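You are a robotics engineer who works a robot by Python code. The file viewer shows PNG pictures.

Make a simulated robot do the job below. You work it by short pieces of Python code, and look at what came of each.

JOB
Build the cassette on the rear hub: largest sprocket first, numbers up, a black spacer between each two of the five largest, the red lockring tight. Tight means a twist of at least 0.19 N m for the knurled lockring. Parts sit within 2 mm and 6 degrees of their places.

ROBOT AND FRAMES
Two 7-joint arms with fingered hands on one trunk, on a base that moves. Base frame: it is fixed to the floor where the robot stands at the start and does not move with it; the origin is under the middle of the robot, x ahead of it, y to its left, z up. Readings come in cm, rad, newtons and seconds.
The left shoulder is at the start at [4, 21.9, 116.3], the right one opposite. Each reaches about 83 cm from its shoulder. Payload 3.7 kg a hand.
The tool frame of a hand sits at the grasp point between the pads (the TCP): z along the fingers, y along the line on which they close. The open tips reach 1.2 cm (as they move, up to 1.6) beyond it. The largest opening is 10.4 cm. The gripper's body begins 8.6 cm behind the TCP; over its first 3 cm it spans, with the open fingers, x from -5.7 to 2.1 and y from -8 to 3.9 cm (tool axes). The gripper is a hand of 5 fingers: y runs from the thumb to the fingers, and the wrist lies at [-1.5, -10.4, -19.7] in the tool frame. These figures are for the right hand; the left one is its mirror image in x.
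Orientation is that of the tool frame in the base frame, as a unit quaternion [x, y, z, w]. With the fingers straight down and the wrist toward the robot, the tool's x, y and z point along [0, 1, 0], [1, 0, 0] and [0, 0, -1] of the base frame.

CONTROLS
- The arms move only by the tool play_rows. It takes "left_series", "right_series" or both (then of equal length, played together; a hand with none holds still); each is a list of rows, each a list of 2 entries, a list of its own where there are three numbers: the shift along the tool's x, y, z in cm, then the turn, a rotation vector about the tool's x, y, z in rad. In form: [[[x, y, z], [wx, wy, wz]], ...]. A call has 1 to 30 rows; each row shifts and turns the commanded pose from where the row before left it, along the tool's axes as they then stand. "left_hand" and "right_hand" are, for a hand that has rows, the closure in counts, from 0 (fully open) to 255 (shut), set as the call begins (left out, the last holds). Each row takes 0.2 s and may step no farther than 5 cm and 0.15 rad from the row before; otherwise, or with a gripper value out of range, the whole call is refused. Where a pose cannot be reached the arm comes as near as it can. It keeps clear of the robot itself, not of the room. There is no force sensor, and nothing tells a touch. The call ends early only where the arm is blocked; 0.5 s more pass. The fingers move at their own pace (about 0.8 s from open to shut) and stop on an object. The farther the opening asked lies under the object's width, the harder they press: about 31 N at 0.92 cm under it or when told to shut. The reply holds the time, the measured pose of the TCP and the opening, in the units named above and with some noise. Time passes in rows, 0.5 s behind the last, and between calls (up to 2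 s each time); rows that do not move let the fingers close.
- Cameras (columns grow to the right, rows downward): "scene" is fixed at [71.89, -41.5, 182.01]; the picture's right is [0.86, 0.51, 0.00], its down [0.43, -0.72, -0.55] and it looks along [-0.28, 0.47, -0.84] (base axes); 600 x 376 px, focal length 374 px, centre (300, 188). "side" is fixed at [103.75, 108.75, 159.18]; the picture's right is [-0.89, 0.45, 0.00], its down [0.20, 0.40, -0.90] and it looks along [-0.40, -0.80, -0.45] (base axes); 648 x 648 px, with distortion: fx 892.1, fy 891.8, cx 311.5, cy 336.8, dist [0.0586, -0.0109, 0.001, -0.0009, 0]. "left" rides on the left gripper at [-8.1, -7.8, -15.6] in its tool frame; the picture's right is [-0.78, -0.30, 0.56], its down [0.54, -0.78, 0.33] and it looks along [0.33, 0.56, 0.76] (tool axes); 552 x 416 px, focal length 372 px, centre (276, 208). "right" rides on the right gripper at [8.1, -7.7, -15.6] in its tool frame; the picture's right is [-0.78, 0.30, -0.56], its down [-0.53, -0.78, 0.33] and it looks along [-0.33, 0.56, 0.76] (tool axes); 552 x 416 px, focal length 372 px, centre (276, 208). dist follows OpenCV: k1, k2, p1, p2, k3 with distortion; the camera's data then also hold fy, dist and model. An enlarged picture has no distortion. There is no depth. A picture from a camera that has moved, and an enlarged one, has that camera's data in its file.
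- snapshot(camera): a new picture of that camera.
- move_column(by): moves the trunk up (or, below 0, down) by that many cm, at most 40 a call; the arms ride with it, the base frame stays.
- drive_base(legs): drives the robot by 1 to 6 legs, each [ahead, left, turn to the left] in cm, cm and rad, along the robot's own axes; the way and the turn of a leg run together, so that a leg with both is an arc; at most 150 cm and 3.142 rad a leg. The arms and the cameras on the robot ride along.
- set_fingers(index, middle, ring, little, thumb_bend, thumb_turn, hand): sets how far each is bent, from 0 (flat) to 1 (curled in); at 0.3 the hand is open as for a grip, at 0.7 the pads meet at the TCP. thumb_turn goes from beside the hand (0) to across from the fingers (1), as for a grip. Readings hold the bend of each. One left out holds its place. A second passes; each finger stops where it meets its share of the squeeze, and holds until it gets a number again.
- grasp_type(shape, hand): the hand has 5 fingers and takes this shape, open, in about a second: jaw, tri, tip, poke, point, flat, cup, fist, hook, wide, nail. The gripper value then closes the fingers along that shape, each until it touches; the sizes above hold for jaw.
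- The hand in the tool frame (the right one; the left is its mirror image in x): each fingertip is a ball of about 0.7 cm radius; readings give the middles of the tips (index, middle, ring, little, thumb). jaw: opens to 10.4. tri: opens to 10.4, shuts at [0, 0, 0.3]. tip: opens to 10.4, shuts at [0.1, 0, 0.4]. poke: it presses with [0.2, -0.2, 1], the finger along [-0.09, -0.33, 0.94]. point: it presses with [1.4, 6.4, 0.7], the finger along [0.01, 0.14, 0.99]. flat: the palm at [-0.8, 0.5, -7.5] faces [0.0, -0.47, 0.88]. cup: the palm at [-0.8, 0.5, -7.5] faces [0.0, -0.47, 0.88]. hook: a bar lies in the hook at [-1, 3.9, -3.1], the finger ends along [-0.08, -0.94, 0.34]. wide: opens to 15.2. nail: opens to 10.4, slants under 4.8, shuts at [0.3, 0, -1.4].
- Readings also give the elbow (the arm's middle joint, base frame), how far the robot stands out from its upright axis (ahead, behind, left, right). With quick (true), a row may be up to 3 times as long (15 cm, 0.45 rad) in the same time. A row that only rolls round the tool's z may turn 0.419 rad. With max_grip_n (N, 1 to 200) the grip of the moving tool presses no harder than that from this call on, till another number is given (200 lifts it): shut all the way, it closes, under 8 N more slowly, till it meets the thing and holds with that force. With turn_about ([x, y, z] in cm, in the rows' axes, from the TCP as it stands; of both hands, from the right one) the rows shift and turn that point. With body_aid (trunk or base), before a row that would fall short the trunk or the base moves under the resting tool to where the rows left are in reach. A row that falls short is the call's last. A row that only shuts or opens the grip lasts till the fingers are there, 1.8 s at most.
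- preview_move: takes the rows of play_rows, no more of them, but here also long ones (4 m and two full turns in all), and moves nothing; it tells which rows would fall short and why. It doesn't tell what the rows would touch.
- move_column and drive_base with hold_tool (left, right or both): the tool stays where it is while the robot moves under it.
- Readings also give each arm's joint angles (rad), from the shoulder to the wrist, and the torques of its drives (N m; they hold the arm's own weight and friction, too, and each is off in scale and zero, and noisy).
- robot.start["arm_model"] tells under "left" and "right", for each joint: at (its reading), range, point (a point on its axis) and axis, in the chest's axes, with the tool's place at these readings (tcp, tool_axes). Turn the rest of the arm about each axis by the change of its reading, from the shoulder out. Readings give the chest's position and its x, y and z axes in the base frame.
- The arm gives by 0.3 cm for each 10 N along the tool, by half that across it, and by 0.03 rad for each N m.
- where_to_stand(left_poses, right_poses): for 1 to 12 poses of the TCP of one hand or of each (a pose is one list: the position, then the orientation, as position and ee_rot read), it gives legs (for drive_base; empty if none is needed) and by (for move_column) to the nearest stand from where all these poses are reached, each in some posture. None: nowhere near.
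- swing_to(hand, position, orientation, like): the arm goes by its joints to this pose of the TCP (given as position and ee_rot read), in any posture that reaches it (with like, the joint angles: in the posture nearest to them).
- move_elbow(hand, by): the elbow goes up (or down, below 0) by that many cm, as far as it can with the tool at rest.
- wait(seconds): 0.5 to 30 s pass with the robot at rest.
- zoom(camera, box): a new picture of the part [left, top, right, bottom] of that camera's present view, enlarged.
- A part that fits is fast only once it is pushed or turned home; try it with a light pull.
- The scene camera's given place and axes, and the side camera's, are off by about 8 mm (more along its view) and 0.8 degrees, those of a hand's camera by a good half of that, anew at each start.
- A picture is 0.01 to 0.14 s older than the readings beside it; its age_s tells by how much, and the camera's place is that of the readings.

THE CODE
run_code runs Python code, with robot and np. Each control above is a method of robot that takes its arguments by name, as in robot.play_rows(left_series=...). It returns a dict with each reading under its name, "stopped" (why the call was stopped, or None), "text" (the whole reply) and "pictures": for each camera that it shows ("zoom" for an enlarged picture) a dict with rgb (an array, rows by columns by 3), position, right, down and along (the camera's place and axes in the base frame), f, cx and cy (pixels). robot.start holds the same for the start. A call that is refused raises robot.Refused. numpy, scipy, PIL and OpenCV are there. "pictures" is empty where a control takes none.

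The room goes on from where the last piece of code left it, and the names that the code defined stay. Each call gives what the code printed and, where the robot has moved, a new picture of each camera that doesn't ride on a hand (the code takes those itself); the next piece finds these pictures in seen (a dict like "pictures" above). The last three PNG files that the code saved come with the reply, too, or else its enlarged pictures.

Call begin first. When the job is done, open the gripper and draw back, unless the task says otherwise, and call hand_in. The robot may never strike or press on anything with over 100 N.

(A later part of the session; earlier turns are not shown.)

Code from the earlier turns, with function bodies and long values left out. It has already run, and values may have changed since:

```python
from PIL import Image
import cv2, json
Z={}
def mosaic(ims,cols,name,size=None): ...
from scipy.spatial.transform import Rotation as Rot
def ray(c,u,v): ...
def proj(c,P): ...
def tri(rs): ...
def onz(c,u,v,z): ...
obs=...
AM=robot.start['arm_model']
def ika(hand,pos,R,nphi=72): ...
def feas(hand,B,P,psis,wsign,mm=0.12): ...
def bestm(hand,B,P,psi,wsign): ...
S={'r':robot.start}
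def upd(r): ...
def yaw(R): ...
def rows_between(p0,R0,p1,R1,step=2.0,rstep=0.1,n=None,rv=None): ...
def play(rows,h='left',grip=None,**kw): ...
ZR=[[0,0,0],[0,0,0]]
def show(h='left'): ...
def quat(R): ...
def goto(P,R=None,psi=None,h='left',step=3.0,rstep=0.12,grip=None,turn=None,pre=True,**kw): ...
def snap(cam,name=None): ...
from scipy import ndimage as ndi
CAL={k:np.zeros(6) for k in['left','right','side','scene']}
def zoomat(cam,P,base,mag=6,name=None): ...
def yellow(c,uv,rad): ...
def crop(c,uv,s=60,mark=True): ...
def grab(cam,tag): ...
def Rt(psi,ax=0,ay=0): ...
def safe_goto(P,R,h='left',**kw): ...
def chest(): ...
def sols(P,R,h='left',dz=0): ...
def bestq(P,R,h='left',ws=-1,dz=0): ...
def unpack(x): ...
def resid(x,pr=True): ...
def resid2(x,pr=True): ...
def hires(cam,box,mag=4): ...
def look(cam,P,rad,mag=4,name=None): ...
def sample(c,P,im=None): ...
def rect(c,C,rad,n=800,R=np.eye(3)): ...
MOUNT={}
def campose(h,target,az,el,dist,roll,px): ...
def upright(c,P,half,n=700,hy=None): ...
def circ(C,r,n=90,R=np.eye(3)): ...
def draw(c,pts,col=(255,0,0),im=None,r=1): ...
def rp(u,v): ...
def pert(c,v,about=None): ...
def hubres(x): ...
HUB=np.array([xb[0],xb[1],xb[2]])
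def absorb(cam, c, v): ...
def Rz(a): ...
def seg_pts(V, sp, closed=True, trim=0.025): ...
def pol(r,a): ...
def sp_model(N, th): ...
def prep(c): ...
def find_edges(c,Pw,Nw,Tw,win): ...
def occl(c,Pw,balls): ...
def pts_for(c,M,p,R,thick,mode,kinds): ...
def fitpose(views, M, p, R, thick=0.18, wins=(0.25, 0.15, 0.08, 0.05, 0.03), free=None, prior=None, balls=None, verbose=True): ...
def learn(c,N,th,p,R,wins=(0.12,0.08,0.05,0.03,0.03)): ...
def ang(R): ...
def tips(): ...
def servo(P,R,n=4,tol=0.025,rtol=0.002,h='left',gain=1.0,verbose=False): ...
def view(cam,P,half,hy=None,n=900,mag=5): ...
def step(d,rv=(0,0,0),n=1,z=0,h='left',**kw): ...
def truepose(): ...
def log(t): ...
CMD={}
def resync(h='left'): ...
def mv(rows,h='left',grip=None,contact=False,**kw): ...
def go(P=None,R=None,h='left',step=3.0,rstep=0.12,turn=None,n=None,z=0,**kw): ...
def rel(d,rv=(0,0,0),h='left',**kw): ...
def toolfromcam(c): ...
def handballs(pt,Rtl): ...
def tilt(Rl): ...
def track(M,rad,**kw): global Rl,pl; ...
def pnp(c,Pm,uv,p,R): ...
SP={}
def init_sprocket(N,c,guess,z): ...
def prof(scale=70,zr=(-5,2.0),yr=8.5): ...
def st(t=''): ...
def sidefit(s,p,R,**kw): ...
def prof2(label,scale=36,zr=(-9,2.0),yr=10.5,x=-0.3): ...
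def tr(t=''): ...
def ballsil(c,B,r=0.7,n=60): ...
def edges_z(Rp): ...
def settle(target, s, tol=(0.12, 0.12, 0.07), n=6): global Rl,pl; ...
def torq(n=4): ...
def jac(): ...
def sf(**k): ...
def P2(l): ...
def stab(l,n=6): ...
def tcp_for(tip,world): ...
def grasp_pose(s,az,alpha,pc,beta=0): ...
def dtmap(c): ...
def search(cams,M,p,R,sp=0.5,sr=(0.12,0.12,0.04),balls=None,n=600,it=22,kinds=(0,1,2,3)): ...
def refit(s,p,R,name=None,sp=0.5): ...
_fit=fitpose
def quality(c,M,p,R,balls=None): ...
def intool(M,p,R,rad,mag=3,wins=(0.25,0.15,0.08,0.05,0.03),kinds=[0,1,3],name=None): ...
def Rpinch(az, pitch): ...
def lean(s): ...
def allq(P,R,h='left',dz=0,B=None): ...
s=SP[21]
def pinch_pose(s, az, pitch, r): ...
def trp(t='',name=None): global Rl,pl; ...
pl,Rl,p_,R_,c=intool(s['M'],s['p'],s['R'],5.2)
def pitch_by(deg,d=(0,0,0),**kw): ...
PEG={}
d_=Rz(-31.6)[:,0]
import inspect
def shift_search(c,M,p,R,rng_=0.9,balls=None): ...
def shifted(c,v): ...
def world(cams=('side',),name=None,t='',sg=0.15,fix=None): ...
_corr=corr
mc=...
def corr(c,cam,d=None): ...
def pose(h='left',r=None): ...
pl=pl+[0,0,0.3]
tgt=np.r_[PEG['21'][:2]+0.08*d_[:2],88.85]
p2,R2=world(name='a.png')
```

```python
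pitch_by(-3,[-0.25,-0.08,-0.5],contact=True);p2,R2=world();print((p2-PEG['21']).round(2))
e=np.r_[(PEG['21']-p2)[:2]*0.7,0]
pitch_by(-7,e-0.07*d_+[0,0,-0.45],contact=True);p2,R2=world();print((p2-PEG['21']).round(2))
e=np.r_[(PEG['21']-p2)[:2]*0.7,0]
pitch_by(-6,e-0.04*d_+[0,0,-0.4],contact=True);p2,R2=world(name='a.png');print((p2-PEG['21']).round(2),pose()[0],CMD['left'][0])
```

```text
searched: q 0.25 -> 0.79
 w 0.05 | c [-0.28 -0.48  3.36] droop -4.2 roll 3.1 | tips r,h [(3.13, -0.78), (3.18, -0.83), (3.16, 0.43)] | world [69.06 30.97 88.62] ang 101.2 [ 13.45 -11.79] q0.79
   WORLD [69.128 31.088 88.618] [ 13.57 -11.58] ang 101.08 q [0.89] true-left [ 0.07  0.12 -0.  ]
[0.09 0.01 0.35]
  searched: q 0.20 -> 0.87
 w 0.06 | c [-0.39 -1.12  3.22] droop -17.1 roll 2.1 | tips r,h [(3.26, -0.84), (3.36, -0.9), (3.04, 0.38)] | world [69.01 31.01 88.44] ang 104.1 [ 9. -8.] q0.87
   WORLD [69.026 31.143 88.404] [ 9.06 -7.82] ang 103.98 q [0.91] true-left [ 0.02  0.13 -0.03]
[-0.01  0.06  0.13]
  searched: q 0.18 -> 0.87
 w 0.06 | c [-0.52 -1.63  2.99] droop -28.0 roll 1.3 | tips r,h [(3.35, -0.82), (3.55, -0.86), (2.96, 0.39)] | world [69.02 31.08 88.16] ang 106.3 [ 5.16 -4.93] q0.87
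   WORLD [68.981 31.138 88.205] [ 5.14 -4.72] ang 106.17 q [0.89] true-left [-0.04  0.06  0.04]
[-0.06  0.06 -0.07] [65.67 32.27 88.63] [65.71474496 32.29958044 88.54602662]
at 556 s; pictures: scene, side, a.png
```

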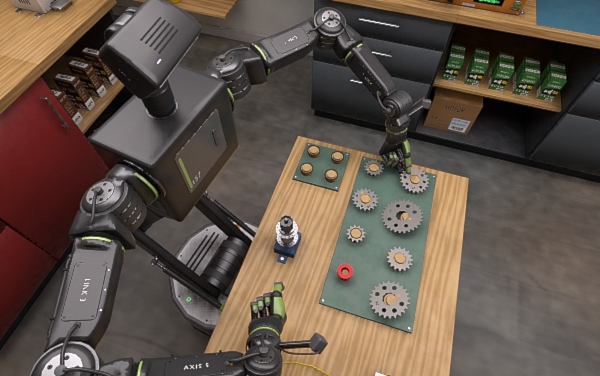

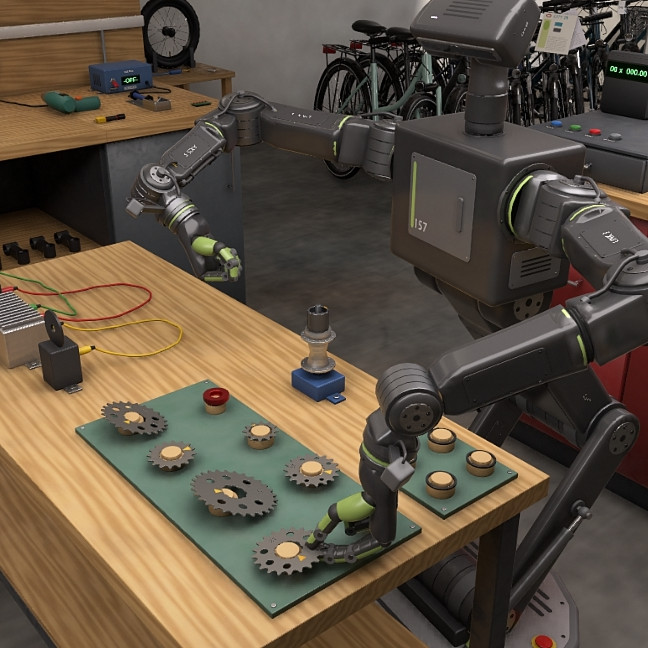

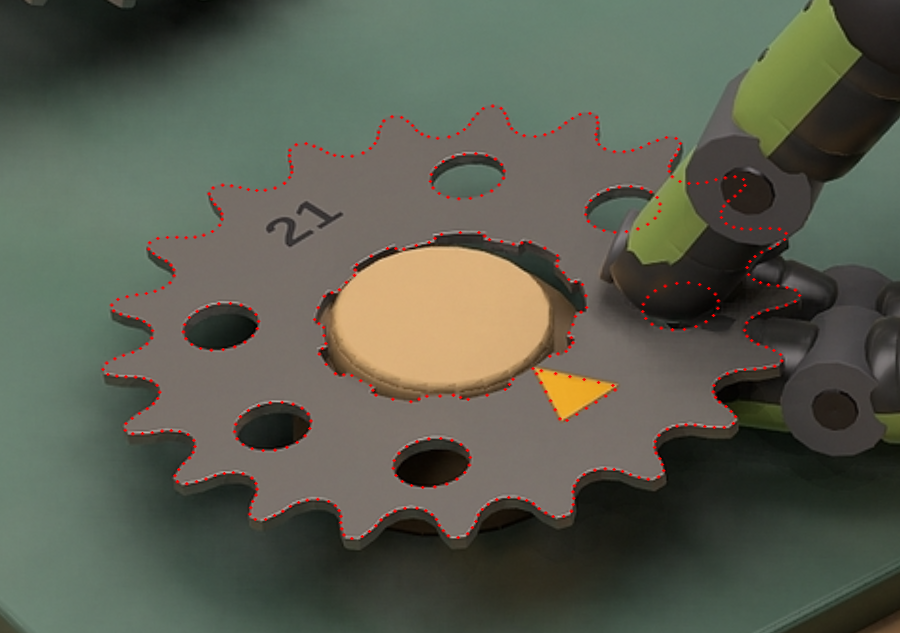

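```python
mv([ZR]*3,grip=234,contact=True);st();trp('open')
rel(-1.2*d_+[0,0,0.0],step=0.2,contact=True);
rel(-1.8*d_+[0,0,0.2],step=0.3,contact=True);st()
rel(-2*d_+[0,0,6],step=1)
refit(s,np.array([69.04,31.1,87.9]),Rz(106),'a.png',sp=0.2)
```

```text
w 0.9 p [65.53, 32.35, 88.34] tips [[-0.96, 0.95, 0.32], [0.76, 0.96, 0.42], [2.46, -0.5, -6.51], [-0.14, -0.97, 0.19]] bend [0.69, 0.68, 1.0, 1.0, 0.66, 1.0]
open w 0.9 | c [-0.56 -1.67  3.12] droop -28.6 roll 0.4 | tips r,h [(3.69, -0.98), (3.82, -1.03), (2.89, 0.77)] | world [69.13 31.1  88.1 ] ang 106.3 [ 5.23 -3.82] q0.88
 w 1.0 p [63.13, 33.91, 88.49] tips [[-0.96, 0.95, 0.32], [0.78, 1.21, 0.44], [2.46, -0.5, -6.51], [-0.14, -0.97, 0.19]] bend [0.69, 0.65, 1.0, 1.0, 0.66, 1.0]
fit n [453, 569] med mm [0.065, 0.043] shifts [[-0.016, 0.012, -0.043], [0.0, -0.0, 0.0]]
[69.0358454  31.13632568 87.96205157] [0.03 0.08] 105.98173763596014
at 563 s; pictures: scene, side, a.png
```

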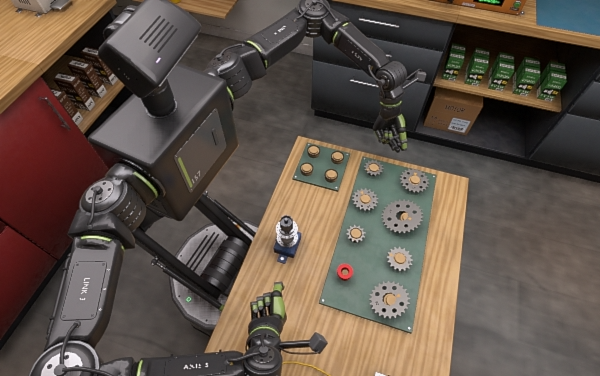

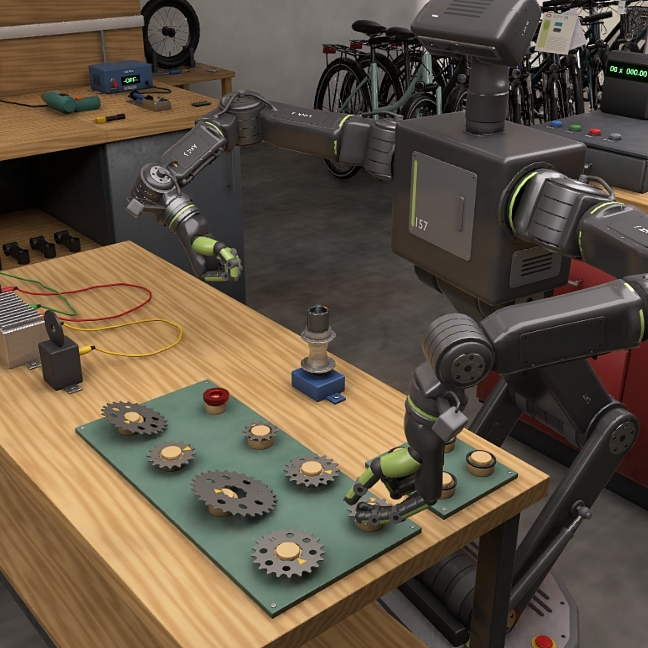

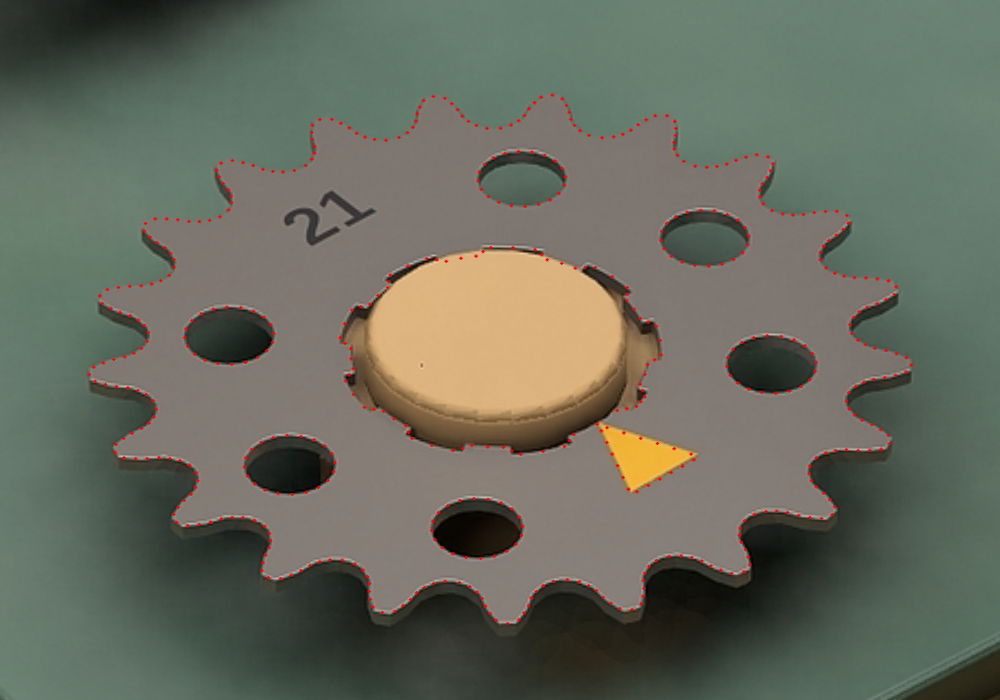

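```python
import inspect
names=['upd','pose','show','st','tips','Rt','Rz','Rpinch','quat','ang','tilt','lean','go','rel','mv','pitch_by','resync','rows_between','fk','ika','sols','bestq','allq','campose','snap','zoom','look','view','upright','rect','draw','circ','mosaic','proj','onz','ray','tri','corr','toolfromcam','fitpose','search','shift_search','quality','pnp','intool','track','tr','trp','settle','world','refit','grasp_pose','pinch_pose']
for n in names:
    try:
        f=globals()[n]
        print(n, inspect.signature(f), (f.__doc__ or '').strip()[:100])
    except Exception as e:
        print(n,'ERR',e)
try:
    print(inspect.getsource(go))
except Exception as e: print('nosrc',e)
print(S['r'].keys())
print(CAL.keys())
```

```text
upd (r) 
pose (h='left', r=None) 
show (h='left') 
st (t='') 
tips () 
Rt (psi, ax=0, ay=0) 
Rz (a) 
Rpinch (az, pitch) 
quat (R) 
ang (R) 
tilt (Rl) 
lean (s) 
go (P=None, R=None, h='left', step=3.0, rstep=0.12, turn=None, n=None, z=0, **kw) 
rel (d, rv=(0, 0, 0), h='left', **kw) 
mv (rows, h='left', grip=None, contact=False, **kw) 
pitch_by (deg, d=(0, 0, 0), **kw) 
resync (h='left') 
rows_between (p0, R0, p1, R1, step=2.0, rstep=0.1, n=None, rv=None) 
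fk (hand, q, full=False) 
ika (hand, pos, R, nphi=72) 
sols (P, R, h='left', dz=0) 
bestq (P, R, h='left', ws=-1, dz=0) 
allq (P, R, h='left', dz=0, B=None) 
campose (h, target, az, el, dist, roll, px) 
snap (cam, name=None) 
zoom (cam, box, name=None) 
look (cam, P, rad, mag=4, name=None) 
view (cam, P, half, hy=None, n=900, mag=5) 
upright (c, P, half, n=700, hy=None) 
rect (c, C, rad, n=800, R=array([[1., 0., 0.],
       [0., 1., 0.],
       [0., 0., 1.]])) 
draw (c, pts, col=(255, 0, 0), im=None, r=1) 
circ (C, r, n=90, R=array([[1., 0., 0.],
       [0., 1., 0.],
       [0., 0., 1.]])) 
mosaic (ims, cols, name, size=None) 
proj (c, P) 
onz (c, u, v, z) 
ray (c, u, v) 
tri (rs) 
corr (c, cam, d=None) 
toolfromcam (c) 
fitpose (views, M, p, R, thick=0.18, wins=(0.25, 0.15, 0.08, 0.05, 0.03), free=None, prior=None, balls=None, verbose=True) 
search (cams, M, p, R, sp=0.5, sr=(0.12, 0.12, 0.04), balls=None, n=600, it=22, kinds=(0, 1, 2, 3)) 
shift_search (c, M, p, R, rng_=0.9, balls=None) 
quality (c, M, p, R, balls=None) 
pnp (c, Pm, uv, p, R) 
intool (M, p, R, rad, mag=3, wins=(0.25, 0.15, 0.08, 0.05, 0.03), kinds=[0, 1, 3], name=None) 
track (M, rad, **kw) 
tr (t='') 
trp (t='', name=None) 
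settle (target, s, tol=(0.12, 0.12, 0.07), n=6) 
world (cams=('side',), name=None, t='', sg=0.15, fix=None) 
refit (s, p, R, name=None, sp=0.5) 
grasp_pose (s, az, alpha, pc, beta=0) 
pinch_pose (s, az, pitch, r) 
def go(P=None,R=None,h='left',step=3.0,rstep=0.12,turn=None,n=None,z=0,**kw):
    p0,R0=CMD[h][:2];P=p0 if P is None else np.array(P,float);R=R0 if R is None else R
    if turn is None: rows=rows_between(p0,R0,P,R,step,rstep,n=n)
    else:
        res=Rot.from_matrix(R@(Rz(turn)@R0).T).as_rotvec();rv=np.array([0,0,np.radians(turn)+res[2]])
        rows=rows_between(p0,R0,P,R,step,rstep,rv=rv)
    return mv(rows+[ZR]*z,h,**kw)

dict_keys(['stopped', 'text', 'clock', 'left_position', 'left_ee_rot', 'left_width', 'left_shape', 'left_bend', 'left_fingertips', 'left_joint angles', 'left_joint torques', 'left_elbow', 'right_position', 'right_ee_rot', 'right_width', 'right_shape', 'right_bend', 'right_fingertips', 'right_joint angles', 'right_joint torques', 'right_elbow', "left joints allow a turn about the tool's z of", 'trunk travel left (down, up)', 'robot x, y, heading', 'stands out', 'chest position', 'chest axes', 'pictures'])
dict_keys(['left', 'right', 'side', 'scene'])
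at 563 s; pictures: none, as the robot has not moved
```

```python
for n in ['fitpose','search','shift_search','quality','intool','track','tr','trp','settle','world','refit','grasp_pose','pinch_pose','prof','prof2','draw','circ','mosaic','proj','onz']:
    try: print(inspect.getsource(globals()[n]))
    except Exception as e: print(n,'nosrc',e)
print(CAL)
print({k:(type(v)) for k,v in SP[21].items()}, {k:np.shape(v) for k,v in SP[21]['M'].items()} if isinstance(SP[21]['M'],dict) else np.shape(SP[21]['M']))
```

```text
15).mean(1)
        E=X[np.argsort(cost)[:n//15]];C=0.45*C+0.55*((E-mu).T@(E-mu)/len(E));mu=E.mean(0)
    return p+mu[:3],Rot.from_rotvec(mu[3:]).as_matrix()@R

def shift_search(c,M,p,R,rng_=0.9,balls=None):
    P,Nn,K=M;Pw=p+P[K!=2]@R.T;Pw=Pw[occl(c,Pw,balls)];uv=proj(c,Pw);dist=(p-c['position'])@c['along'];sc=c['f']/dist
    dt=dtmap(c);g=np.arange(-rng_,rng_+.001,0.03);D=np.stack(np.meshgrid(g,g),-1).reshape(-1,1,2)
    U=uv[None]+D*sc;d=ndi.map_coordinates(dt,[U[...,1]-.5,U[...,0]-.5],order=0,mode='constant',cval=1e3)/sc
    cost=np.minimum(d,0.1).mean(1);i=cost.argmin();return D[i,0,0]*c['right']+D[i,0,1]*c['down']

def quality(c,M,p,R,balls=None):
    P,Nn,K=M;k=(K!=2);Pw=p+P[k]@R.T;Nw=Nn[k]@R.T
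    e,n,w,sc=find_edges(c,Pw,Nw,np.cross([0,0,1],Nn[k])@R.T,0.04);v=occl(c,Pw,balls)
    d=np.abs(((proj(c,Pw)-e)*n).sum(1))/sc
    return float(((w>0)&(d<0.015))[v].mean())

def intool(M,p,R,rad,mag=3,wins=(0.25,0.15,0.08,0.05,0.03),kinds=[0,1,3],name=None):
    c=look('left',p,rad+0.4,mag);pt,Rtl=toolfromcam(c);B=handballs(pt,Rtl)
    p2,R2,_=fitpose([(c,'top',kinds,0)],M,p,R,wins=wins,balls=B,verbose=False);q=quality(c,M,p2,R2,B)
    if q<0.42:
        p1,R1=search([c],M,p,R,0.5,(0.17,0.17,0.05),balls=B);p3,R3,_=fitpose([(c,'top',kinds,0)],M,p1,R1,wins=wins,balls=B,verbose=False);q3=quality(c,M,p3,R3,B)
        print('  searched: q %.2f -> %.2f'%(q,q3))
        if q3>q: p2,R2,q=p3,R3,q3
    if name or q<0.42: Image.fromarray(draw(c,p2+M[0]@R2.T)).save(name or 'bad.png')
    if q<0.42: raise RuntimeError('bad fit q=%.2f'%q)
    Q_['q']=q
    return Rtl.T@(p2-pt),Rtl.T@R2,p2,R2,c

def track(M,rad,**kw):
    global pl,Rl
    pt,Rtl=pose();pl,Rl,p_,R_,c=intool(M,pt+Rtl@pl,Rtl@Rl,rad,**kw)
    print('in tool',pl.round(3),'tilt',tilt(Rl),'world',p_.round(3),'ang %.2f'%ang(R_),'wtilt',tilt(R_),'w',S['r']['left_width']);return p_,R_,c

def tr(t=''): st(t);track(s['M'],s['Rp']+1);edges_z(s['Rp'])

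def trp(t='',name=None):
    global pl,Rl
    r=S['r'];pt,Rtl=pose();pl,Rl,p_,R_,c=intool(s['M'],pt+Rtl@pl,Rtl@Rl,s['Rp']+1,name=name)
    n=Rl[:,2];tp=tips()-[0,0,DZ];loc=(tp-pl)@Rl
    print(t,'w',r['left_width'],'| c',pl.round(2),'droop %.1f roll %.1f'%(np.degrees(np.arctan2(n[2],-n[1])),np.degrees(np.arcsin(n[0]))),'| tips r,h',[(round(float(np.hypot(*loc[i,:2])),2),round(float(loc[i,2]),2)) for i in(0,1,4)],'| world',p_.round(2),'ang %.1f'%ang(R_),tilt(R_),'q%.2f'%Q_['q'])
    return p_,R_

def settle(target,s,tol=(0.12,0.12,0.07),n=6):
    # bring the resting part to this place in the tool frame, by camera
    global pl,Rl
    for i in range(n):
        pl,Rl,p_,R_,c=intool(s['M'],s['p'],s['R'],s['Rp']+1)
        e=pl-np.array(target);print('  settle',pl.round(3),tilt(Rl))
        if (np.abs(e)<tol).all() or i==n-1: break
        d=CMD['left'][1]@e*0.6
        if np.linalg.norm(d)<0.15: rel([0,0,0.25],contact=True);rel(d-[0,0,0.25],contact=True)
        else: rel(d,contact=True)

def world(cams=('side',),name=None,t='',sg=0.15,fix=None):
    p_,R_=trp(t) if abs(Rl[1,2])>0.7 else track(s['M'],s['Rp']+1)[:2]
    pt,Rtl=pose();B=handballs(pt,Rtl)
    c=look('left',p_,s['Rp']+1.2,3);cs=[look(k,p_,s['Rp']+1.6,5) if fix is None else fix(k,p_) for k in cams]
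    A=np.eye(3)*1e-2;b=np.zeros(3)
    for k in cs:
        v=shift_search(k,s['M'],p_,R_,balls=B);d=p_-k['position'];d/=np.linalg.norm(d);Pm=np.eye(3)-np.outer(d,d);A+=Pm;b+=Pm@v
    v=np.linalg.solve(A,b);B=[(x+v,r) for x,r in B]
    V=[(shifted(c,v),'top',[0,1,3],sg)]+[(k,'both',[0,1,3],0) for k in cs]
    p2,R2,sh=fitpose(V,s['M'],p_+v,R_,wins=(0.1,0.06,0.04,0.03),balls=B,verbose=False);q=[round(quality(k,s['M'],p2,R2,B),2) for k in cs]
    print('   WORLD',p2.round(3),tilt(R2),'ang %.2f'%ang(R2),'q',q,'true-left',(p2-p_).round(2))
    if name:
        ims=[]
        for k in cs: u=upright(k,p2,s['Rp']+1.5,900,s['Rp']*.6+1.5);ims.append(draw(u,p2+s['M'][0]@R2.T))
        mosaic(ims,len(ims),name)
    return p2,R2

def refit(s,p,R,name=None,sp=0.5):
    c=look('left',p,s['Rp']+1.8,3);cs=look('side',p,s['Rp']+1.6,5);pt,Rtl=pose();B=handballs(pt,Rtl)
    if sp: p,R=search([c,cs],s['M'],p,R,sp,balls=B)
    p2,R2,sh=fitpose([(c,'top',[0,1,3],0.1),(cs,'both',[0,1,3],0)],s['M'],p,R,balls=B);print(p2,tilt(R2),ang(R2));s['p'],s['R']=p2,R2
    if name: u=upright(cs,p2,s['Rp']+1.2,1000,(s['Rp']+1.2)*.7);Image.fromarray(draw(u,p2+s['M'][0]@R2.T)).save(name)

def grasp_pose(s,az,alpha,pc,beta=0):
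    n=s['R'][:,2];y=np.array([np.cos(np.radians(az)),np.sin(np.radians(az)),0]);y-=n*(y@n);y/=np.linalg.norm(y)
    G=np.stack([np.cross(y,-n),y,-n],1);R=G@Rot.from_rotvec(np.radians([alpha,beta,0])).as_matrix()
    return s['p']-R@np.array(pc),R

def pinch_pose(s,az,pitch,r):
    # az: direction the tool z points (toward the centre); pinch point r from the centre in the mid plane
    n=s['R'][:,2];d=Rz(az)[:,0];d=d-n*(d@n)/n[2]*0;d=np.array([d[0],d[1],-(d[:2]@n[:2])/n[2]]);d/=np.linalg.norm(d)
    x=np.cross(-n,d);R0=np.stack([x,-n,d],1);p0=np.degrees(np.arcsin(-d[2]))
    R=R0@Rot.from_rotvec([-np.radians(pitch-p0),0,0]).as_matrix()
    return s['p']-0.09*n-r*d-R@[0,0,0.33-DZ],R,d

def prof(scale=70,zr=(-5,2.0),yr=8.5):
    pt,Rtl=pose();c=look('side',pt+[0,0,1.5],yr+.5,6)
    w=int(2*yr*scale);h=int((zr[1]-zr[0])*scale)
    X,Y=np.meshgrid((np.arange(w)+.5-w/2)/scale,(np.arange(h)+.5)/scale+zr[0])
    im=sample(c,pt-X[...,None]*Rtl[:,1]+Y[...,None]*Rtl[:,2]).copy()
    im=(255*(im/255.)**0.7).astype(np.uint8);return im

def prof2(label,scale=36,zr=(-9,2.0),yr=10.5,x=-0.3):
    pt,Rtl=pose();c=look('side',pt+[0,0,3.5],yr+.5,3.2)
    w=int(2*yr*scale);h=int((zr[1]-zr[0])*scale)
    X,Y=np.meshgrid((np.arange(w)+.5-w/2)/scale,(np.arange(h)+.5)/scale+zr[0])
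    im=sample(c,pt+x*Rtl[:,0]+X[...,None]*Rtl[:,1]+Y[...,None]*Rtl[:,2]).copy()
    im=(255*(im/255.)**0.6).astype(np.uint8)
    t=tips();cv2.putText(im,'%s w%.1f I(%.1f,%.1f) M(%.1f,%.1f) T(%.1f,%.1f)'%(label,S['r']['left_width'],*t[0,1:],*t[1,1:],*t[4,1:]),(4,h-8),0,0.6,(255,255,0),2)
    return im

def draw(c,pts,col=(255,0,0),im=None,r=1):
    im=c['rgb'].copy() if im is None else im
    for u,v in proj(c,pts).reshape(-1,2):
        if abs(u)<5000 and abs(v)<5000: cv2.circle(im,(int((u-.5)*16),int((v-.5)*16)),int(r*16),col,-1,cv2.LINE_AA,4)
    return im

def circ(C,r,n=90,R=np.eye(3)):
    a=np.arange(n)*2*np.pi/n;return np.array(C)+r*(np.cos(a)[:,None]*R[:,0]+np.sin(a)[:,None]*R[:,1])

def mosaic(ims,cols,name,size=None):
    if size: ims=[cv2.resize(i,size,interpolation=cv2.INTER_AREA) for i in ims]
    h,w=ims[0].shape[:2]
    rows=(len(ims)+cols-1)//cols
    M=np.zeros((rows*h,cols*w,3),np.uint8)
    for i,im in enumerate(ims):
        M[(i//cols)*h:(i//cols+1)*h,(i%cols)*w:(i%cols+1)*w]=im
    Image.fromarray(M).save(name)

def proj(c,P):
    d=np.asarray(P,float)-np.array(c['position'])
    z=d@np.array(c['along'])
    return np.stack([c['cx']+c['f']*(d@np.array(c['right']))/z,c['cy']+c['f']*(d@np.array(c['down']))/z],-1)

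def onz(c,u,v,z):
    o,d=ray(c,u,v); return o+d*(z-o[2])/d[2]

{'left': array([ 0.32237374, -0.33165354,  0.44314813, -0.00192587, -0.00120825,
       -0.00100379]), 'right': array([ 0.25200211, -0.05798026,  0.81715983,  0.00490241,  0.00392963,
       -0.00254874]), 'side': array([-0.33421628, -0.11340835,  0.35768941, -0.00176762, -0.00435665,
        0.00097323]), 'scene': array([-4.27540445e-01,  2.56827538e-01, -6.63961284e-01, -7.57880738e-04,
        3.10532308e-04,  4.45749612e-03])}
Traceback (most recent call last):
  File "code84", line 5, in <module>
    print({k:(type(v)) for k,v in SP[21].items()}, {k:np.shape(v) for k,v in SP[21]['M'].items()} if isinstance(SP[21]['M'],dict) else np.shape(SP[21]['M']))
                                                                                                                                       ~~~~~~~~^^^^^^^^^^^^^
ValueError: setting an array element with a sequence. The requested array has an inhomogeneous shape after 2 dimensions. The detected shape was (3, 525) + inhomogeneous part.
at 563 s; pictures: none, as the robot has not moved
```

```python
c=snap('side','a.png');c2=snap('scene')
Image.fromarray(cv2.resize(c2['rgb'],None,fx=2,fy=2,interpolation=cv2.INTER_CUBIC)).save('b.png')
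Image.fromarray(view('side',(60,10,90),28,18,1300,3)['rgb']).save('c.png')
print(S['r']['text'])
for N in SP: print(N,SP[N]['p'].round(2),round(SP[N]['Rp'],2),round(ang(SP[N]['R']),1),np.round(lean(SP[N]),1))
```

```text
clock: 563.2
left_position: [61.44, 34.96, 94.66]
left_ee_rot: [-0.434, 0.774, -0.401, 0.227]
left_width: 0.74
left_shape: tri
left_bend: [0.66, 0.67, 0.95, 0.96, 0.67, 1.0]
left_fingertips: [[-0.94, 0.99, 0.43], [0.92, 1.06, 0.43], [2.5, -0.67, -5.58], [3.7, -0.83, -6.19], [-0.04, -1.17, 0.26]]
left_joint angles: [1.913, 1.302, -2.051, 1.709, -1.421, 1.108, -0.272]
left_joint torques: [10.78, -3.67, 4.86, -0.52, 0.2, -0.23, 0.04]
left_elbow: [23.52, 45.24, 119.17]
right_position: [51.46, -21.69, 102.34]
right_ee_rot: [-0.646, -0.306, 0.19, 0.673]
right_width: 0.02
right_shape: fist
right_bend: [1.0, 1.0, 1.0, 1.0, 0.86, 0.85]
right_fingertips: [[0.47, -0.44, -5.81], [-0.86, -0.7, -5.74], [-2.4, -0.97, -6.29], [-3.62, -1.0, -6.72], [1.88, 1.75, -1.91]]
right_joint angles: [1.758, 1.075, -1.943, 1.691, -0.572, 1.377, -1.911]
right_joint torques: [10.28, -1.87, 3.6, -1.47, 0.94, 0.15, -0.03]
right_elbow: [38.09, -54.51, 119.09]
left joints allow a turn about the tool's z of: [1.396, -4.363]
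trunk travel left (down, up): [-40.0, 7.1]
robot x, y, heading: [13.76, -7.16, 0.075]
stands out: [52.9, 34.1, 58.7, 56.1]
chest position: [13.93, -7.4, 116.57]
chest axes: [[0.997, 0.0775, -0.0015], [-0.0775, 0.997, -0.0004], [0.0015, 0.0005, 1.0]]
28 [70.38 17.28 88.04] 5.67 -5.7 [-174.8   17.1]
21 [69.04 31.14 87.96] 4.26 106.0 [70.9  0.1]
14 [56.25 28.82 88.17] 2.85 -127.3 [-1.437e+02  1.000e-01]
18 [58.88 17.15 87.85] 3.66 138.5 [74.6  0.1]
12 [61.39  5.51 88.17] 2.45 -80.3 [53.8  0.1]
16 [74.82  4.88 87.85] 3.25 -174.5 [72.2  0.2]
24 [76.78 -6.82 88.02] 4.86 46.7 [177.5  19.9]
at 563 s; pictures: a.png, b.png, c.png
```

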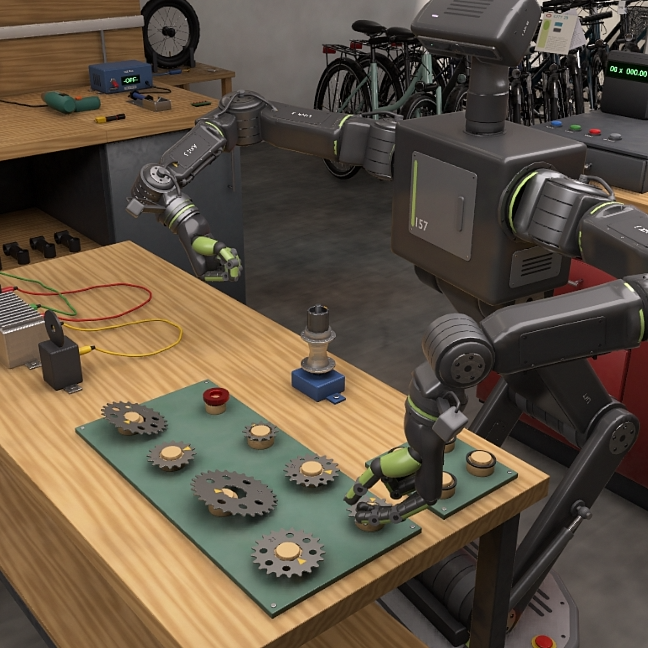

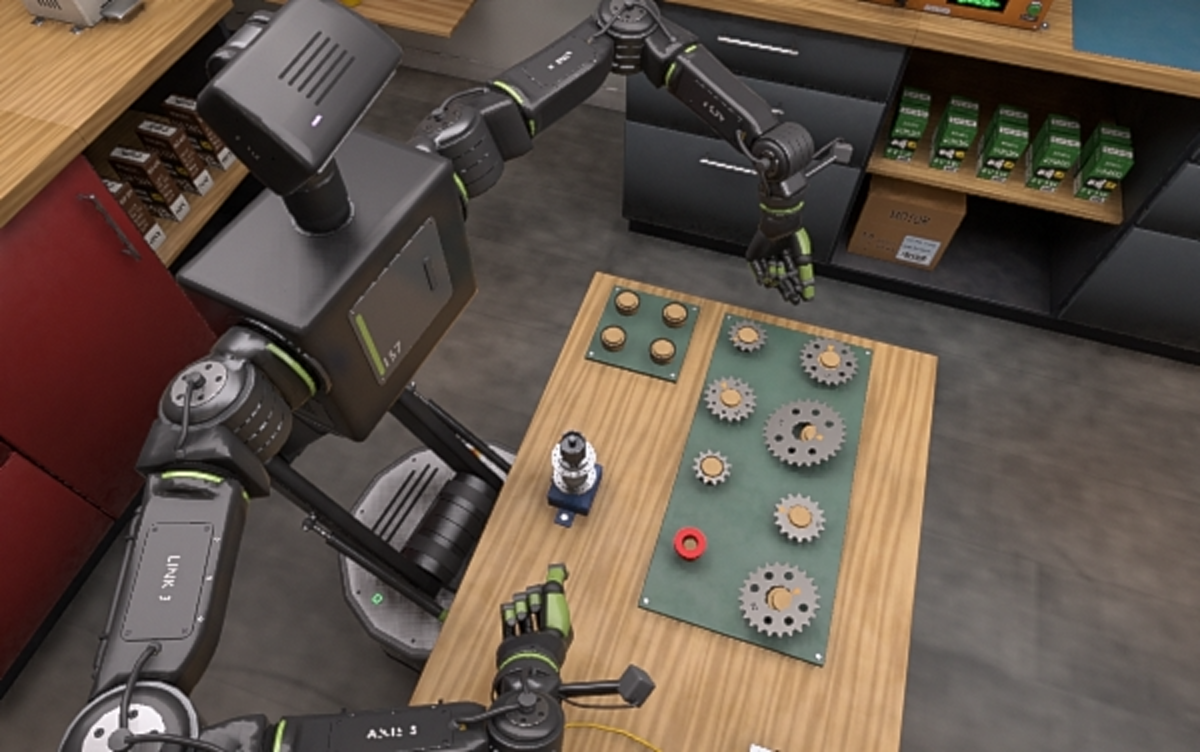

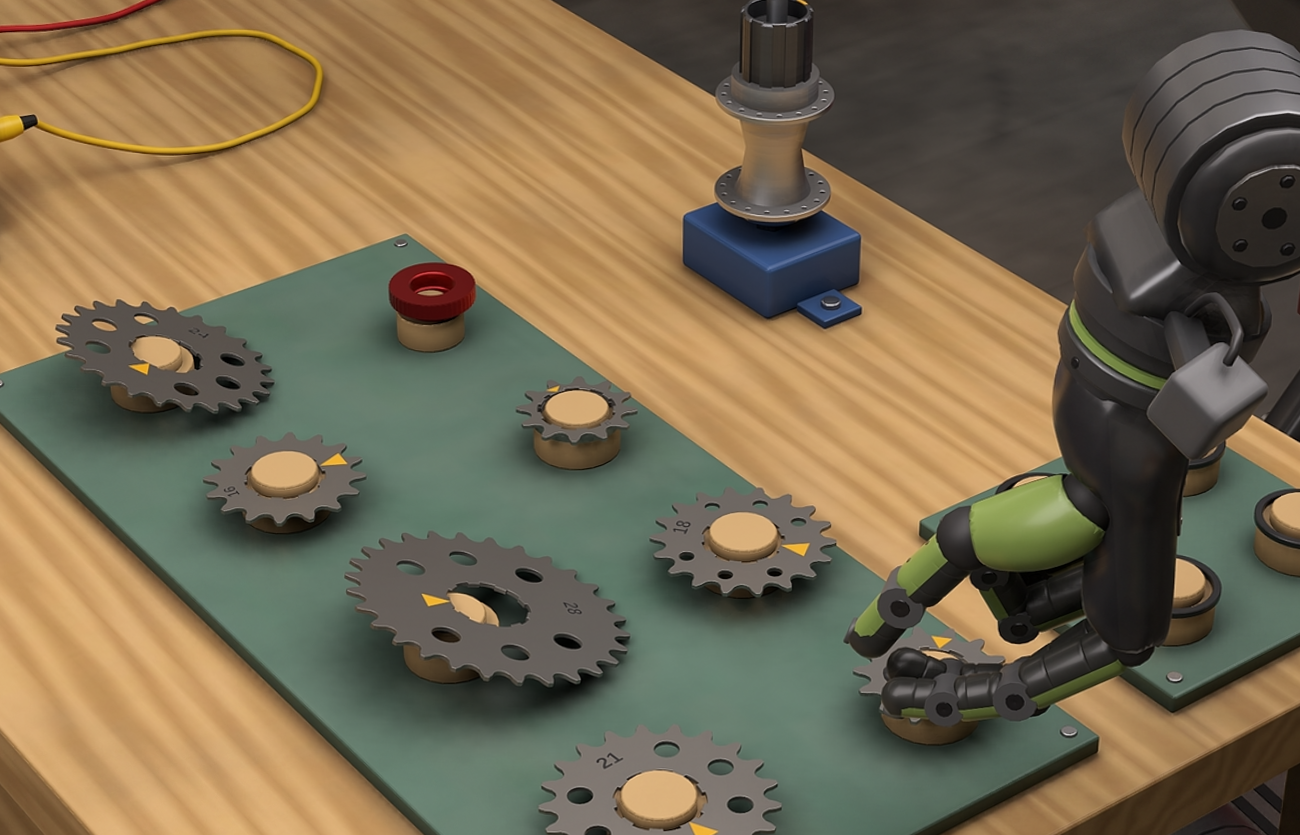

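```python
s=SP[28]
print(np.round(AM['left']['range'],2).tolist())
def best(P,R,B,h='left',ws=-1):
    Rb=Rz(np.degrees(B[2]));cp=np.array([B[0],B[1],B[3]]);Q,El,mg=ika(h,Rb.T@(np.array(P)-cp),Rb.T@R);El=El@Rb.T+cp
    ok=(Q[:,1]<1.55)&(Q[:,5]*ws>0)&(El[:,2]>102)
    if not ok.any(): return -1,None,None
    i=np.argmax(np.where(ok,mg,-1));return round(float(mg[i]),2),Q[i].round(2),El[i].round(0)
for az in (165,185,200):
  print('az',az)
  for B in [(17,-5,-0.15,110),(17,-5,-0.15,116),(18,-5,-0.4,110),(18,-5,-0.4,116),(20,-12,-0.5,112),(20,-12,-0.3,112),(20,-12,-0.3,106),(19,-8,-0.6,110)]:
    o=[]
    for pitch,dd,dz in ((45,-3,0.9),(45,0,0),(40,0,0),(35,0,3),(30,0,6),(40,5,12)):
        P,R,d=pinch_pose(s,az,pitch,4.6);P=P+Rz(az)[:,0]*dd+[0,0,dz]
        o.append(best(P,R,B)[0])
    P,R,d=pinch_pose(s,az,45,4.6)
    print(B,o,best(P,R,B)[1:])
```

```text
[[-1.15, 2.97], [-0.4, 2.57], [-2.57, 2.57], [0.03, 2.51], [-2.86, 2.86], [-2.01, 2.01], [-3.0, 3.0]]
az 165
(17, -5, -0.15, 110) [0.4, 0.45, 0.37, 0.26, -1, 0.27] (array([ 1.77,  0.49, -2.05,  0.87,  1.9 , -1.56,  0.23]), array([ 54.,  25., 115.]))
(17, -5, -0.15, 116) [0.46, 0.52, 0.45, 0.32, -1, 0.36] (array([ 1.66,  0.48, -2.04,  0.85,  1.86, -1.46,  0.23]), array([ 55.,  25., 118.]))
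(18, -5, -0.4, 110) [0.42, 0.44, 0.38, 0.37, 0.36, 0.28] (array([ 1.91,  0.98, -2.09,  1.3 ,  1.78, -1.56,  0.42]), array([ 57.,  30., 115.]))
(18, -5, -0.4, 116) [0.52, 0.53, 0.47, 0.39, 0.42, 0.28] (array([ 1.74,  0.98, -2.03,  1.28,  1.73, -1.46,  0.43]), array([ 57.,  30., 118.]))
(20, -12, -0.5, 112) [0.52, 0.49, 0.51, 0.51, 0.46, 0.4] (array([ 1.94,  0.09,  2.06,  1.46, -2.22, -1.12, -1.  ]), array([ 62.,  -5., 122.]))
(20, -12, -0.3, 112) [0.46, 0.48, 0.41, 0.39, 0.39, 0.3] (array([ 1.86,  0.99, -2.09,  1.28,  1.75, -1.52,  0.3 ]), array([ 55.,  27., 117.]))
(20, -12, -0.3, 106) [0.37, 0.38, 0.36, 0.38, 0.3, 0.29] (array([ 2.01,  0.97, -2.14,  1.27,  1.81, -1.62,  0.28]), array([ 55.,  26., 113.]))
(19, -8, -0.6, 110) [0.53, 0.5, 0.53, 0.53, 0.46, 0.41] (array([ 1.98,  0.1 ,  2.01,  1.52, -2.23, -1.15, -0.97]), array([ 61.,  -5., 122.]))
az 185
(17, -5, -0.15, 110) [0.39, 0.46, 0.37, -1, -1, 0.27] (array([ 1.77,  0.58, -2.05,  0.83,  2.01, -1.54,  0.42]), array([ 53.,  27., 115.]))
(17, -5, -0.15, 116) [0.36, 0.53, 0.45, -1, -1, 0.38] (array([ 1.65,  0.57, -2.03,  0.81,  1.97, -1.45,  0.41]), array([ 54.,  27., 117.]))
(18, -5, -0.4, 110) [0.48, 0.45, 0.45, 0.42, 0.3, 0.36] (array([ 1.93,  1.08, -2.11,  1.26,  1.88, -1.53,  0.59]), array([ 55.,  32., 115.]))
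(18, -5, -0.4, 116) [0.54, 0.54, 0.51, 0.47, 0.37, 0.37] (array([ 1.74,  1.08, -2.03,  1.24,  1.83, -1.43,  0.59]), array([ 56.,  32., 118.]))
(20, -12, -0.5, 112) [0.62, 0.6, 0.6, 0.51, 0.39, 0.5] (array([ 1.88,  0.21,  1.96,  1.37, -2.09, -1.3 , -0.82]), array([ 64.,  -2., 121.]))
(20, -12, -0.3, 112) [0.51, 0.47, 0.48, 0.44, 0.31, 0.39] (array([ 1.86,  1.06, -2.09,  1.2 ,  1.87, -1.5 ,  0.45]), array([ 54.,  28., 116.]))
(20, -12, -0.3, 106) [0.49, 0.45, 0.47, 0.36, 0.2, 0.38] (array([ 2.  ,  0.05,  2.1 ,  1.18, -2.28, -1.39, -0.61]), array([ 59.,   2., 118.]))
(19, -8, -0.6, 110) [0.62, 0.62, 0.59, 0.5, 0.38, 0.47] (array([ 1.93,  0.22,  1.92,  1.44, -2.11, -1.32, -0.81]), array([ 63.,  -1., 120.]))
az 200
(17, -5, -0.15, 110) [0.44, 0.52, 0.44, 0.28, -1, 0.33] (array([ 1.78,  0.7 , -2.03,  0.92,  2.04, -1.49,  0.62]), array([ 52.,  31., 115.]))
(17, -5, -0.15, 116) [0.54, 0.58, 0.51, 0.37, -1, 0.4] (array([ 1.61,  0.7 , -1.89,  0.9 ,  1.93, -1.43,  0.61]), array([ 52.,  31., 116.]))
(18, -5, -0.4, 110) [0.53, 0.48, 0.5, 0.42, 0.31, 0.42] (array([ 1.94,  0.08,  2.08,  1.3 , -2.1 , -1.35, -0.45]), array([ 59.,   6., 121.]))
(18, -5, -0.4, 116) [0.56, 0.58, 0.56, 0.47, 0.37, 0.42] (array([ 1.6 ,  1.21, -1.8 ,  1.28,  1.79, -1.43,  0.77]), array([ 53.,  35., 116.]))
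(20, -12, -0.5, 112) [0.59, 0.62, 0.57, 0.5, 0.4, 0.51] (array([ 1.85,  0.28,  1.91,  1.37, -1.97, -1.39, -0.71]), array([ 64.,   1., 120.]))
(20, -12, -0.3, 112) [0.52, 0.5, 0.5, 0.41, 0.29, 0.46] (array([ 1.83,  0.1 ,  2.01,  1.21, -2.01, -1.4 , -0.56]), array([ 61.,   3., 119.]))
(20, -12, -0.3, 106) [0.5, 0.51, 0.47, 0.36, 0.21, 0.37] (array([ 1.98,  0.11,  2.03,  1.2 , -2.16, -1.45, -0.5 ]), array([ 60.,   4., 118.]))
(19, -8, -0.6, 110) [0.63, 0.66, 0.61, 0.5, 0.4, 0.49] (array([ 1.96,  0.31,  1.91,  1.45, -2.06, -1.35, -0.68]), array([ 64.,   2., 121.]))
at 563 s; pictures: none, as the robot has not moved
```

```python
cs=corr(c2,'scene');cd=corr(c,'side')
for u,v in((0,112),(40,75),(117,0)): print('top edge',[onz(cs,u,v,z).round(0).tolist() for z in(85,92)])
for u,v in((560,440),(600,465),(645,497)): print('floor',onz(cd,u,v,0).round(0))
res=[]
for x in(-8,-2,4,10):
  for y in(-40,-32,-24,-16):
    for hd in(0,0.2,0.4,0.6):
      for z in (110,116):
        o=[]
        for pitch,zz in((0,104),(-8,100),(-8,96.5),(5,96.5)):
            R=Rpinch(23,pitch);P=np.array([HUB[0],HUB[1],zz])-R@[0,0,4.9]
            o.append(best(P,R,(x,y,hd,z)))
        res.append((min(k[0] for k in o),(x,y,hd,z),o[1][1],o[1][2]))
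res.sort(key=lambda t:-t[0])
for r_ in res[:25]: print(r_)
```

```text
top edge [[-70.0, -15.0, 85.0], [-60.0, -17.0, 92.0]]
top edge [[-74.0, 6.0, 85.0], [-64.0, 2.0, 92.0]]
top edge [[-87.0, 59.0, 85.0], [-75.0, 51.0, 92.0]]
floor [-75. -74.   0.]
floor [-77. -57.   0.]
floor [-78. -39.   0.]
(0.7, (-8, -40, 0.6, 116), array([ 1.42,  0.32, -1.69,  1.8 ,  0.31, -1.27, -1.58]), array([  4.,   4., 111.]))
(0.68, (-8, -40, 0.6, 110), array([ 1.55,  0.32, -1.65,  1.84,  0.46, -1.31, -1.63]), array([  4.,   4., 109.]))
(0.54, (-8, -40, 0.4, 116), array([ 1.07,  0.54, -1.31,  1.97,  0.14, -1.45, -1.82]), array([  5.,   5., 103.]))
(0.54, (-8, -32, 0.4, 116), array([ 1.68,  0.25, -2.  ,  1.94,  0.46, -1.46, -1.16]), array([ 13.,   7., 119.]))
(0.53, (-8, -32, 0.4, 110), array([ 1.83,  0.27, -1.95,  1.98,  0.62, -1.45, -1.21]), array([ 12.,   8., 117.]))
(0.51, (-8, -32, 0.6, 110), array([ 1.55,  0.12, -1.65,  1.82,  0.46, -1.48, -1.53]), array([  8.,   8., 109.]))
(0.51, (-8, -32, 0.6, 116), array([ 1.28,  0.12, -1.58,  1.78,  0.22, -1.48, -1.64]), array([  7.,   7., 107.]))
(0.5, (-8, -40, 0.4, 110), array([ 1.38,  0.57, -1.46,  2.01,  0.37, -1.49, -1.7 ]), array([  6.,   6., 105.]))
(0.48, (-2, -32, 0.6, 116), array([ 1.63,  0.14, -1.95,  2.02,  0.4 , -1.51, -1.2 ]), array([ 14.,   8., 117.]))
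(0.47, (-2, -40, 0.6, 116), array([ 1.11,  0.43, -1.41,  2.04,  0.15, -1.45, -1.81]), array([  4.,   5., 103.]))
(0.45, (-2, -32, 0.6, 110), array([ 1.72,  0.18, -1.81,  2.07,  0.54, -1.53, -1.3 ]), array([ 13.,   9., 114.]))
(0.43, (-2, -40, 0.6, 110), array([ 1.34,  0.44, -1.44,  2.08,  0.35, -1.5 , -1.75]), array([  6.,   6., 104.]))
(0.42, (-8, -24, 0.2, 110), array([ 2.02,  0.15, -2.11,  2.04,  0.83, -1.53, -0.9 ]), array([ 19.,   7., 123.]))
(0.42, (-8, -24, 0.4, 110), array([ 1.8 ,  0.04, -1.89,  1.89,  0.68, -1.58, -1.16]), array([ 16.,   9., 117.]))
(0.41, (-8, -24, 0.4, 116), array([ 1.65,  0.02, -1.95,  1.85,  0.53, -1.58, -1.12]), array([ 17.,   9., 118.]))
(0.4, (-8, -32, 0.2, 116), array([ 1.7 ,  0.47, -2.05,  2.11,  0.45, -1.58, -1.08]), array([ 17.,   9., 119.]))
(0.38, (-8, -24, 0.2, 116), array([ 1.85,  0.12, -2.17,  2.  ,  0.69, -1.57, -0.84]), array([ 21.,   6., 124.]))
(0.37, (-8, -40, 0.2, 116), array([ 0.94,  0.77, -1.17,  2.14,  0.11, -1.55, -1.78]), array([  7.,   6., 103.]))
(0.37, (-2, -24, 0.4, 110), array([ 1.97,  0.01, -1.99,  2.11,  0.8 , -1.61, -0.91]), array([ 21.,   8., 122.]))
(0.36, (-8, -32, 0.2, 110), array([ 1.79,  0.52, -1.92,  2.15,  0.58, -1.61, -1.2 ]), array([ 16.,  10., 116.]))
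(0.35, (-8, -16, 0, 110), array([ 2.12,  0.03, -2.18,  2.02,  1.06, -1.58, -0.72]), array([ 24.,   5., 126.]))
(0.33, (-8, -40, 0.2, 110), array([ 1.2 ,  0.8 , -1.26,  2.19,  0.31, -1.62, -1.74]), array([  9.,   8., 102.]))
(0.33, (-8, -16, 0.2, 110), array([ 1.91, -0.05, -1.97,  1.87,  0.88, -1.67, -0.95]), array([ 22.,   9., 120.]))
(0.33, (-2, -32, 0.4, 116), array([ 1.63,  0.33, -1.97,  2.17,  0.4 , -1.64, -1.13]), array([ 18.,   9., 117.]))
(0.33, (-2, -24, 0.4, 116), array([ 1.79, -0.02, -2.07,  2.06,  0.64, -1.66, -0.87]), array([ 23.,   7., 122.]))
at 563 s; pictures: none, as the robot has not moved
```

```python
res=[]
for x in(-8,-2,4,10):
  for y in(-32,-24,-16,-8):
    for hd in(0,0.2,0.4):
      for z in (116,122):
        o=[]
        for pitch,zz in((0,104),(-8,100),(-8,96.5),(5,96.5)):
            R=Rpinch(3,pitch);P=np.array([HUB[0],HUB[1],zz])-R@[0,0,4.9]
            o.append(best(P,R,(x,y,hd,z)))
        res.append((min(k[0] for k in o),(x,y,hd,z),o[1][1],o[1][2]))
res.sort(key=lambda t:-t[0])
for r_ in res[:22]: print(r_)
print(HUB,MOUNT['right'])
```

```text
(0.53, (-8, -16, 0.4, 122), array([ 1.05,  0.15, -1.6 ,  1.87,  0.  , -1.42, -1.72]), array([ 11.,  19., 106.]))
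(0.52, (-8, -16, 0.4, 116), array([ 1.4 ,  0.13, -1.73,  1.95,  0.27, -1.46, -1.51]), array([ 15.,  20., 110.]))
(0.5, (-8, -24, 0.4, 122), array([ 0.89,  0.37, -1.37,  1.96, -0.02, -1.27, -1.94]), array([  5.,  16., 103.]))
(0.48, (-8, -32, 0.4, 122), array([ 0.76,  0.55, -1.15,  1.99,  0.07, -1.1 , -2.13]), array([ -0.,  11., 102.]))
(0.47, (-8, -24, 0.4, 116), array([ 1.1 ,  0.38, -1.42,  2.05,  0.16, -1.38, -1.88]), array([  8.,  17., 103.]))
(0.44, (-8, -32, 0.4, 116), array([ 1.05,  0.61, -1.31,  2.07,  0.24, -1.19, -1.99]), array([  3.,  14., 103.]))
(0.44, (-8, -16, 0.2, 122), array([ 1.44,  0.26, -1.99,  2.01,  0.2 , -1.51, -1.21]), array([ 20.,  18., 117.]))
(0.41, (-8, -16, 0.2, 116), array([ 1.46,  0.31, -1.8 ,  2.1 ,  0.29, -1.58, -1.38]), array([ 20.,  20., 112.]))
(0.41, (-8, -8, 0.2, 122), array([ 1.36,  0.03, -1.9 ,  1.85,  0.23, -1.6 , -1.27]), array([ 22.,  19., 115.]))
(0.4, (-8, -8, 0.2, 116), array([ 1.57,  0.01, -1.89,  1.92,  0.44, -1.61, -1.21]), array([ 23.,  19., 116.]))
(0.39, (-8, -8, 0, 116), array([ 1.84,  0.07, -2.14,  2.07,  0.63, -1.58, -0.86]), array([ 27.,  14., 123.]))
(0.38, (-2, -16, 0.4, 122), array([ 1.36,  0.12, -1.96,  2.07,  0.13, -1.56, -1.29]), array([ 21.,  19., 115.]))
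(0.37, (-8, -8, 0, 122), array([ 1.61,  0.09, -2.14,  1.98,  0.43, -1.63, -0.91]), array([ 28.,  15., 122.]))
(0.34, (-8, -24, 0.2, 122), array([ 0.78,  0.57, -1.27,  2.12, -0.08, -1.37, -1.89]), array([  8.,  17., 103.]))
(0.34, (-2, -16, 0.4, 116), array([ 1.38,  0.15, -1.77,  2.16,  0.23, -1.64, -1.44]), array([ 21.,  20., 110.]))
(0.31, (-8, -32, 0.2, 122), array([ 0.57,  0.74, -0.96,  2.15,  0.01, -1.17, -2.09]), array([  1.,  13., 102.]))
(0.3, (-8, -24, 0.2, 116), array([ 1.02,  0.59, -1.33,  2.2 ,  0.11, -1.49, -1.84]), array([ 11.,  18., 102.]))
(0.29, (-8, -16, 0, 122), array([ 0.84,  0.53, -1.39,  2.16, -0.14, -1.65, -1.71]), array([ 17.,  20., 103.]))
(0.29, (-2, -8, 0.2, 116), array([ 1.76, -0.1 , -2.02,  2.1 ,  0.59, -1.68, -0.91]), array([ 29.,  15., 121.]))
(0.29, (-2, -8, 0.2, 122), array([ 1.57, -0.11, -2.12,  2.02,  0.41, -1.7 , -0.91]), array([ 29.,  15., 121.]))
(0.29, (-2, -8, 0.4, 122), array([ 0.92, -0.05, -1.65,  1.91, -0.13, -1.67, -1.72]), array([ 18.,  20., 103.]))
(0.28, (-8, -8, 0.4, 122), array([ 0.97, -0.09, -1.58,  1.71, -0.06, -1.5 , -1.75]), array([ 13.,  19., 104.]))
[46.24050671 -6.15941648 99.75023515] (array([  8.04      ,  -7.72424075, -15.62821182]), array([[-0.7755    , -0.535     , -0.3351    ],
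       [ 0.29532314, -0.77656252,  0.55635308],
       [-0.55783766,  0.33249811,  0.7603292 ]]))
at 563 s; pictures: none, as the robot has not moved
```

```python
resync('left');resync('right')
rel([0,0,18],h='right');rel([-6,0,0],h='right')
rel([-2,0,22])
show('left');show('right')
r=upd(robot.swing_to(hand='left',position=[55,30,120],orientation=list(quat(Rt(-20))),like=[2.25,1.25,-1.62,1.72,1.83,-1.48,0.11]));resync('left')
show('left');print(r['stands out'],r['robot x, y, heading'])
```

```text
left p [ 59.36  34.81 117.04] yaw 148.42 z [ 0.6981 -0.4237 -0.5772] w 0.74 q [ 2.26  1.23 -1.8   1.57 -1.26  1.68 -0.24] elb [ 24.  45. 124.]
right p [ 45.49 -21.55 120.29] yaw 33.86 z [-0.6584  0.7524 -0.0215] w 0.02 q [ 2.12  1.18 -1.79  1.84 -0.39  1.58 -1.51] elb [ 34. -57. 124.]
left p [ 55.    29.98 120.31] yaw -20.20 z [ 0.0011 -0.0016 -1.    ] w 0.74 q [ 2.15  1.26 -1.51  1.74  1.8  -1.5   0.12] elb [ 23.  45. 124.]
[49.4, 34.0, 57.9, 57.4] [13.76, -7.16, 0.075]
at 574 s; pictures: scene, side
```

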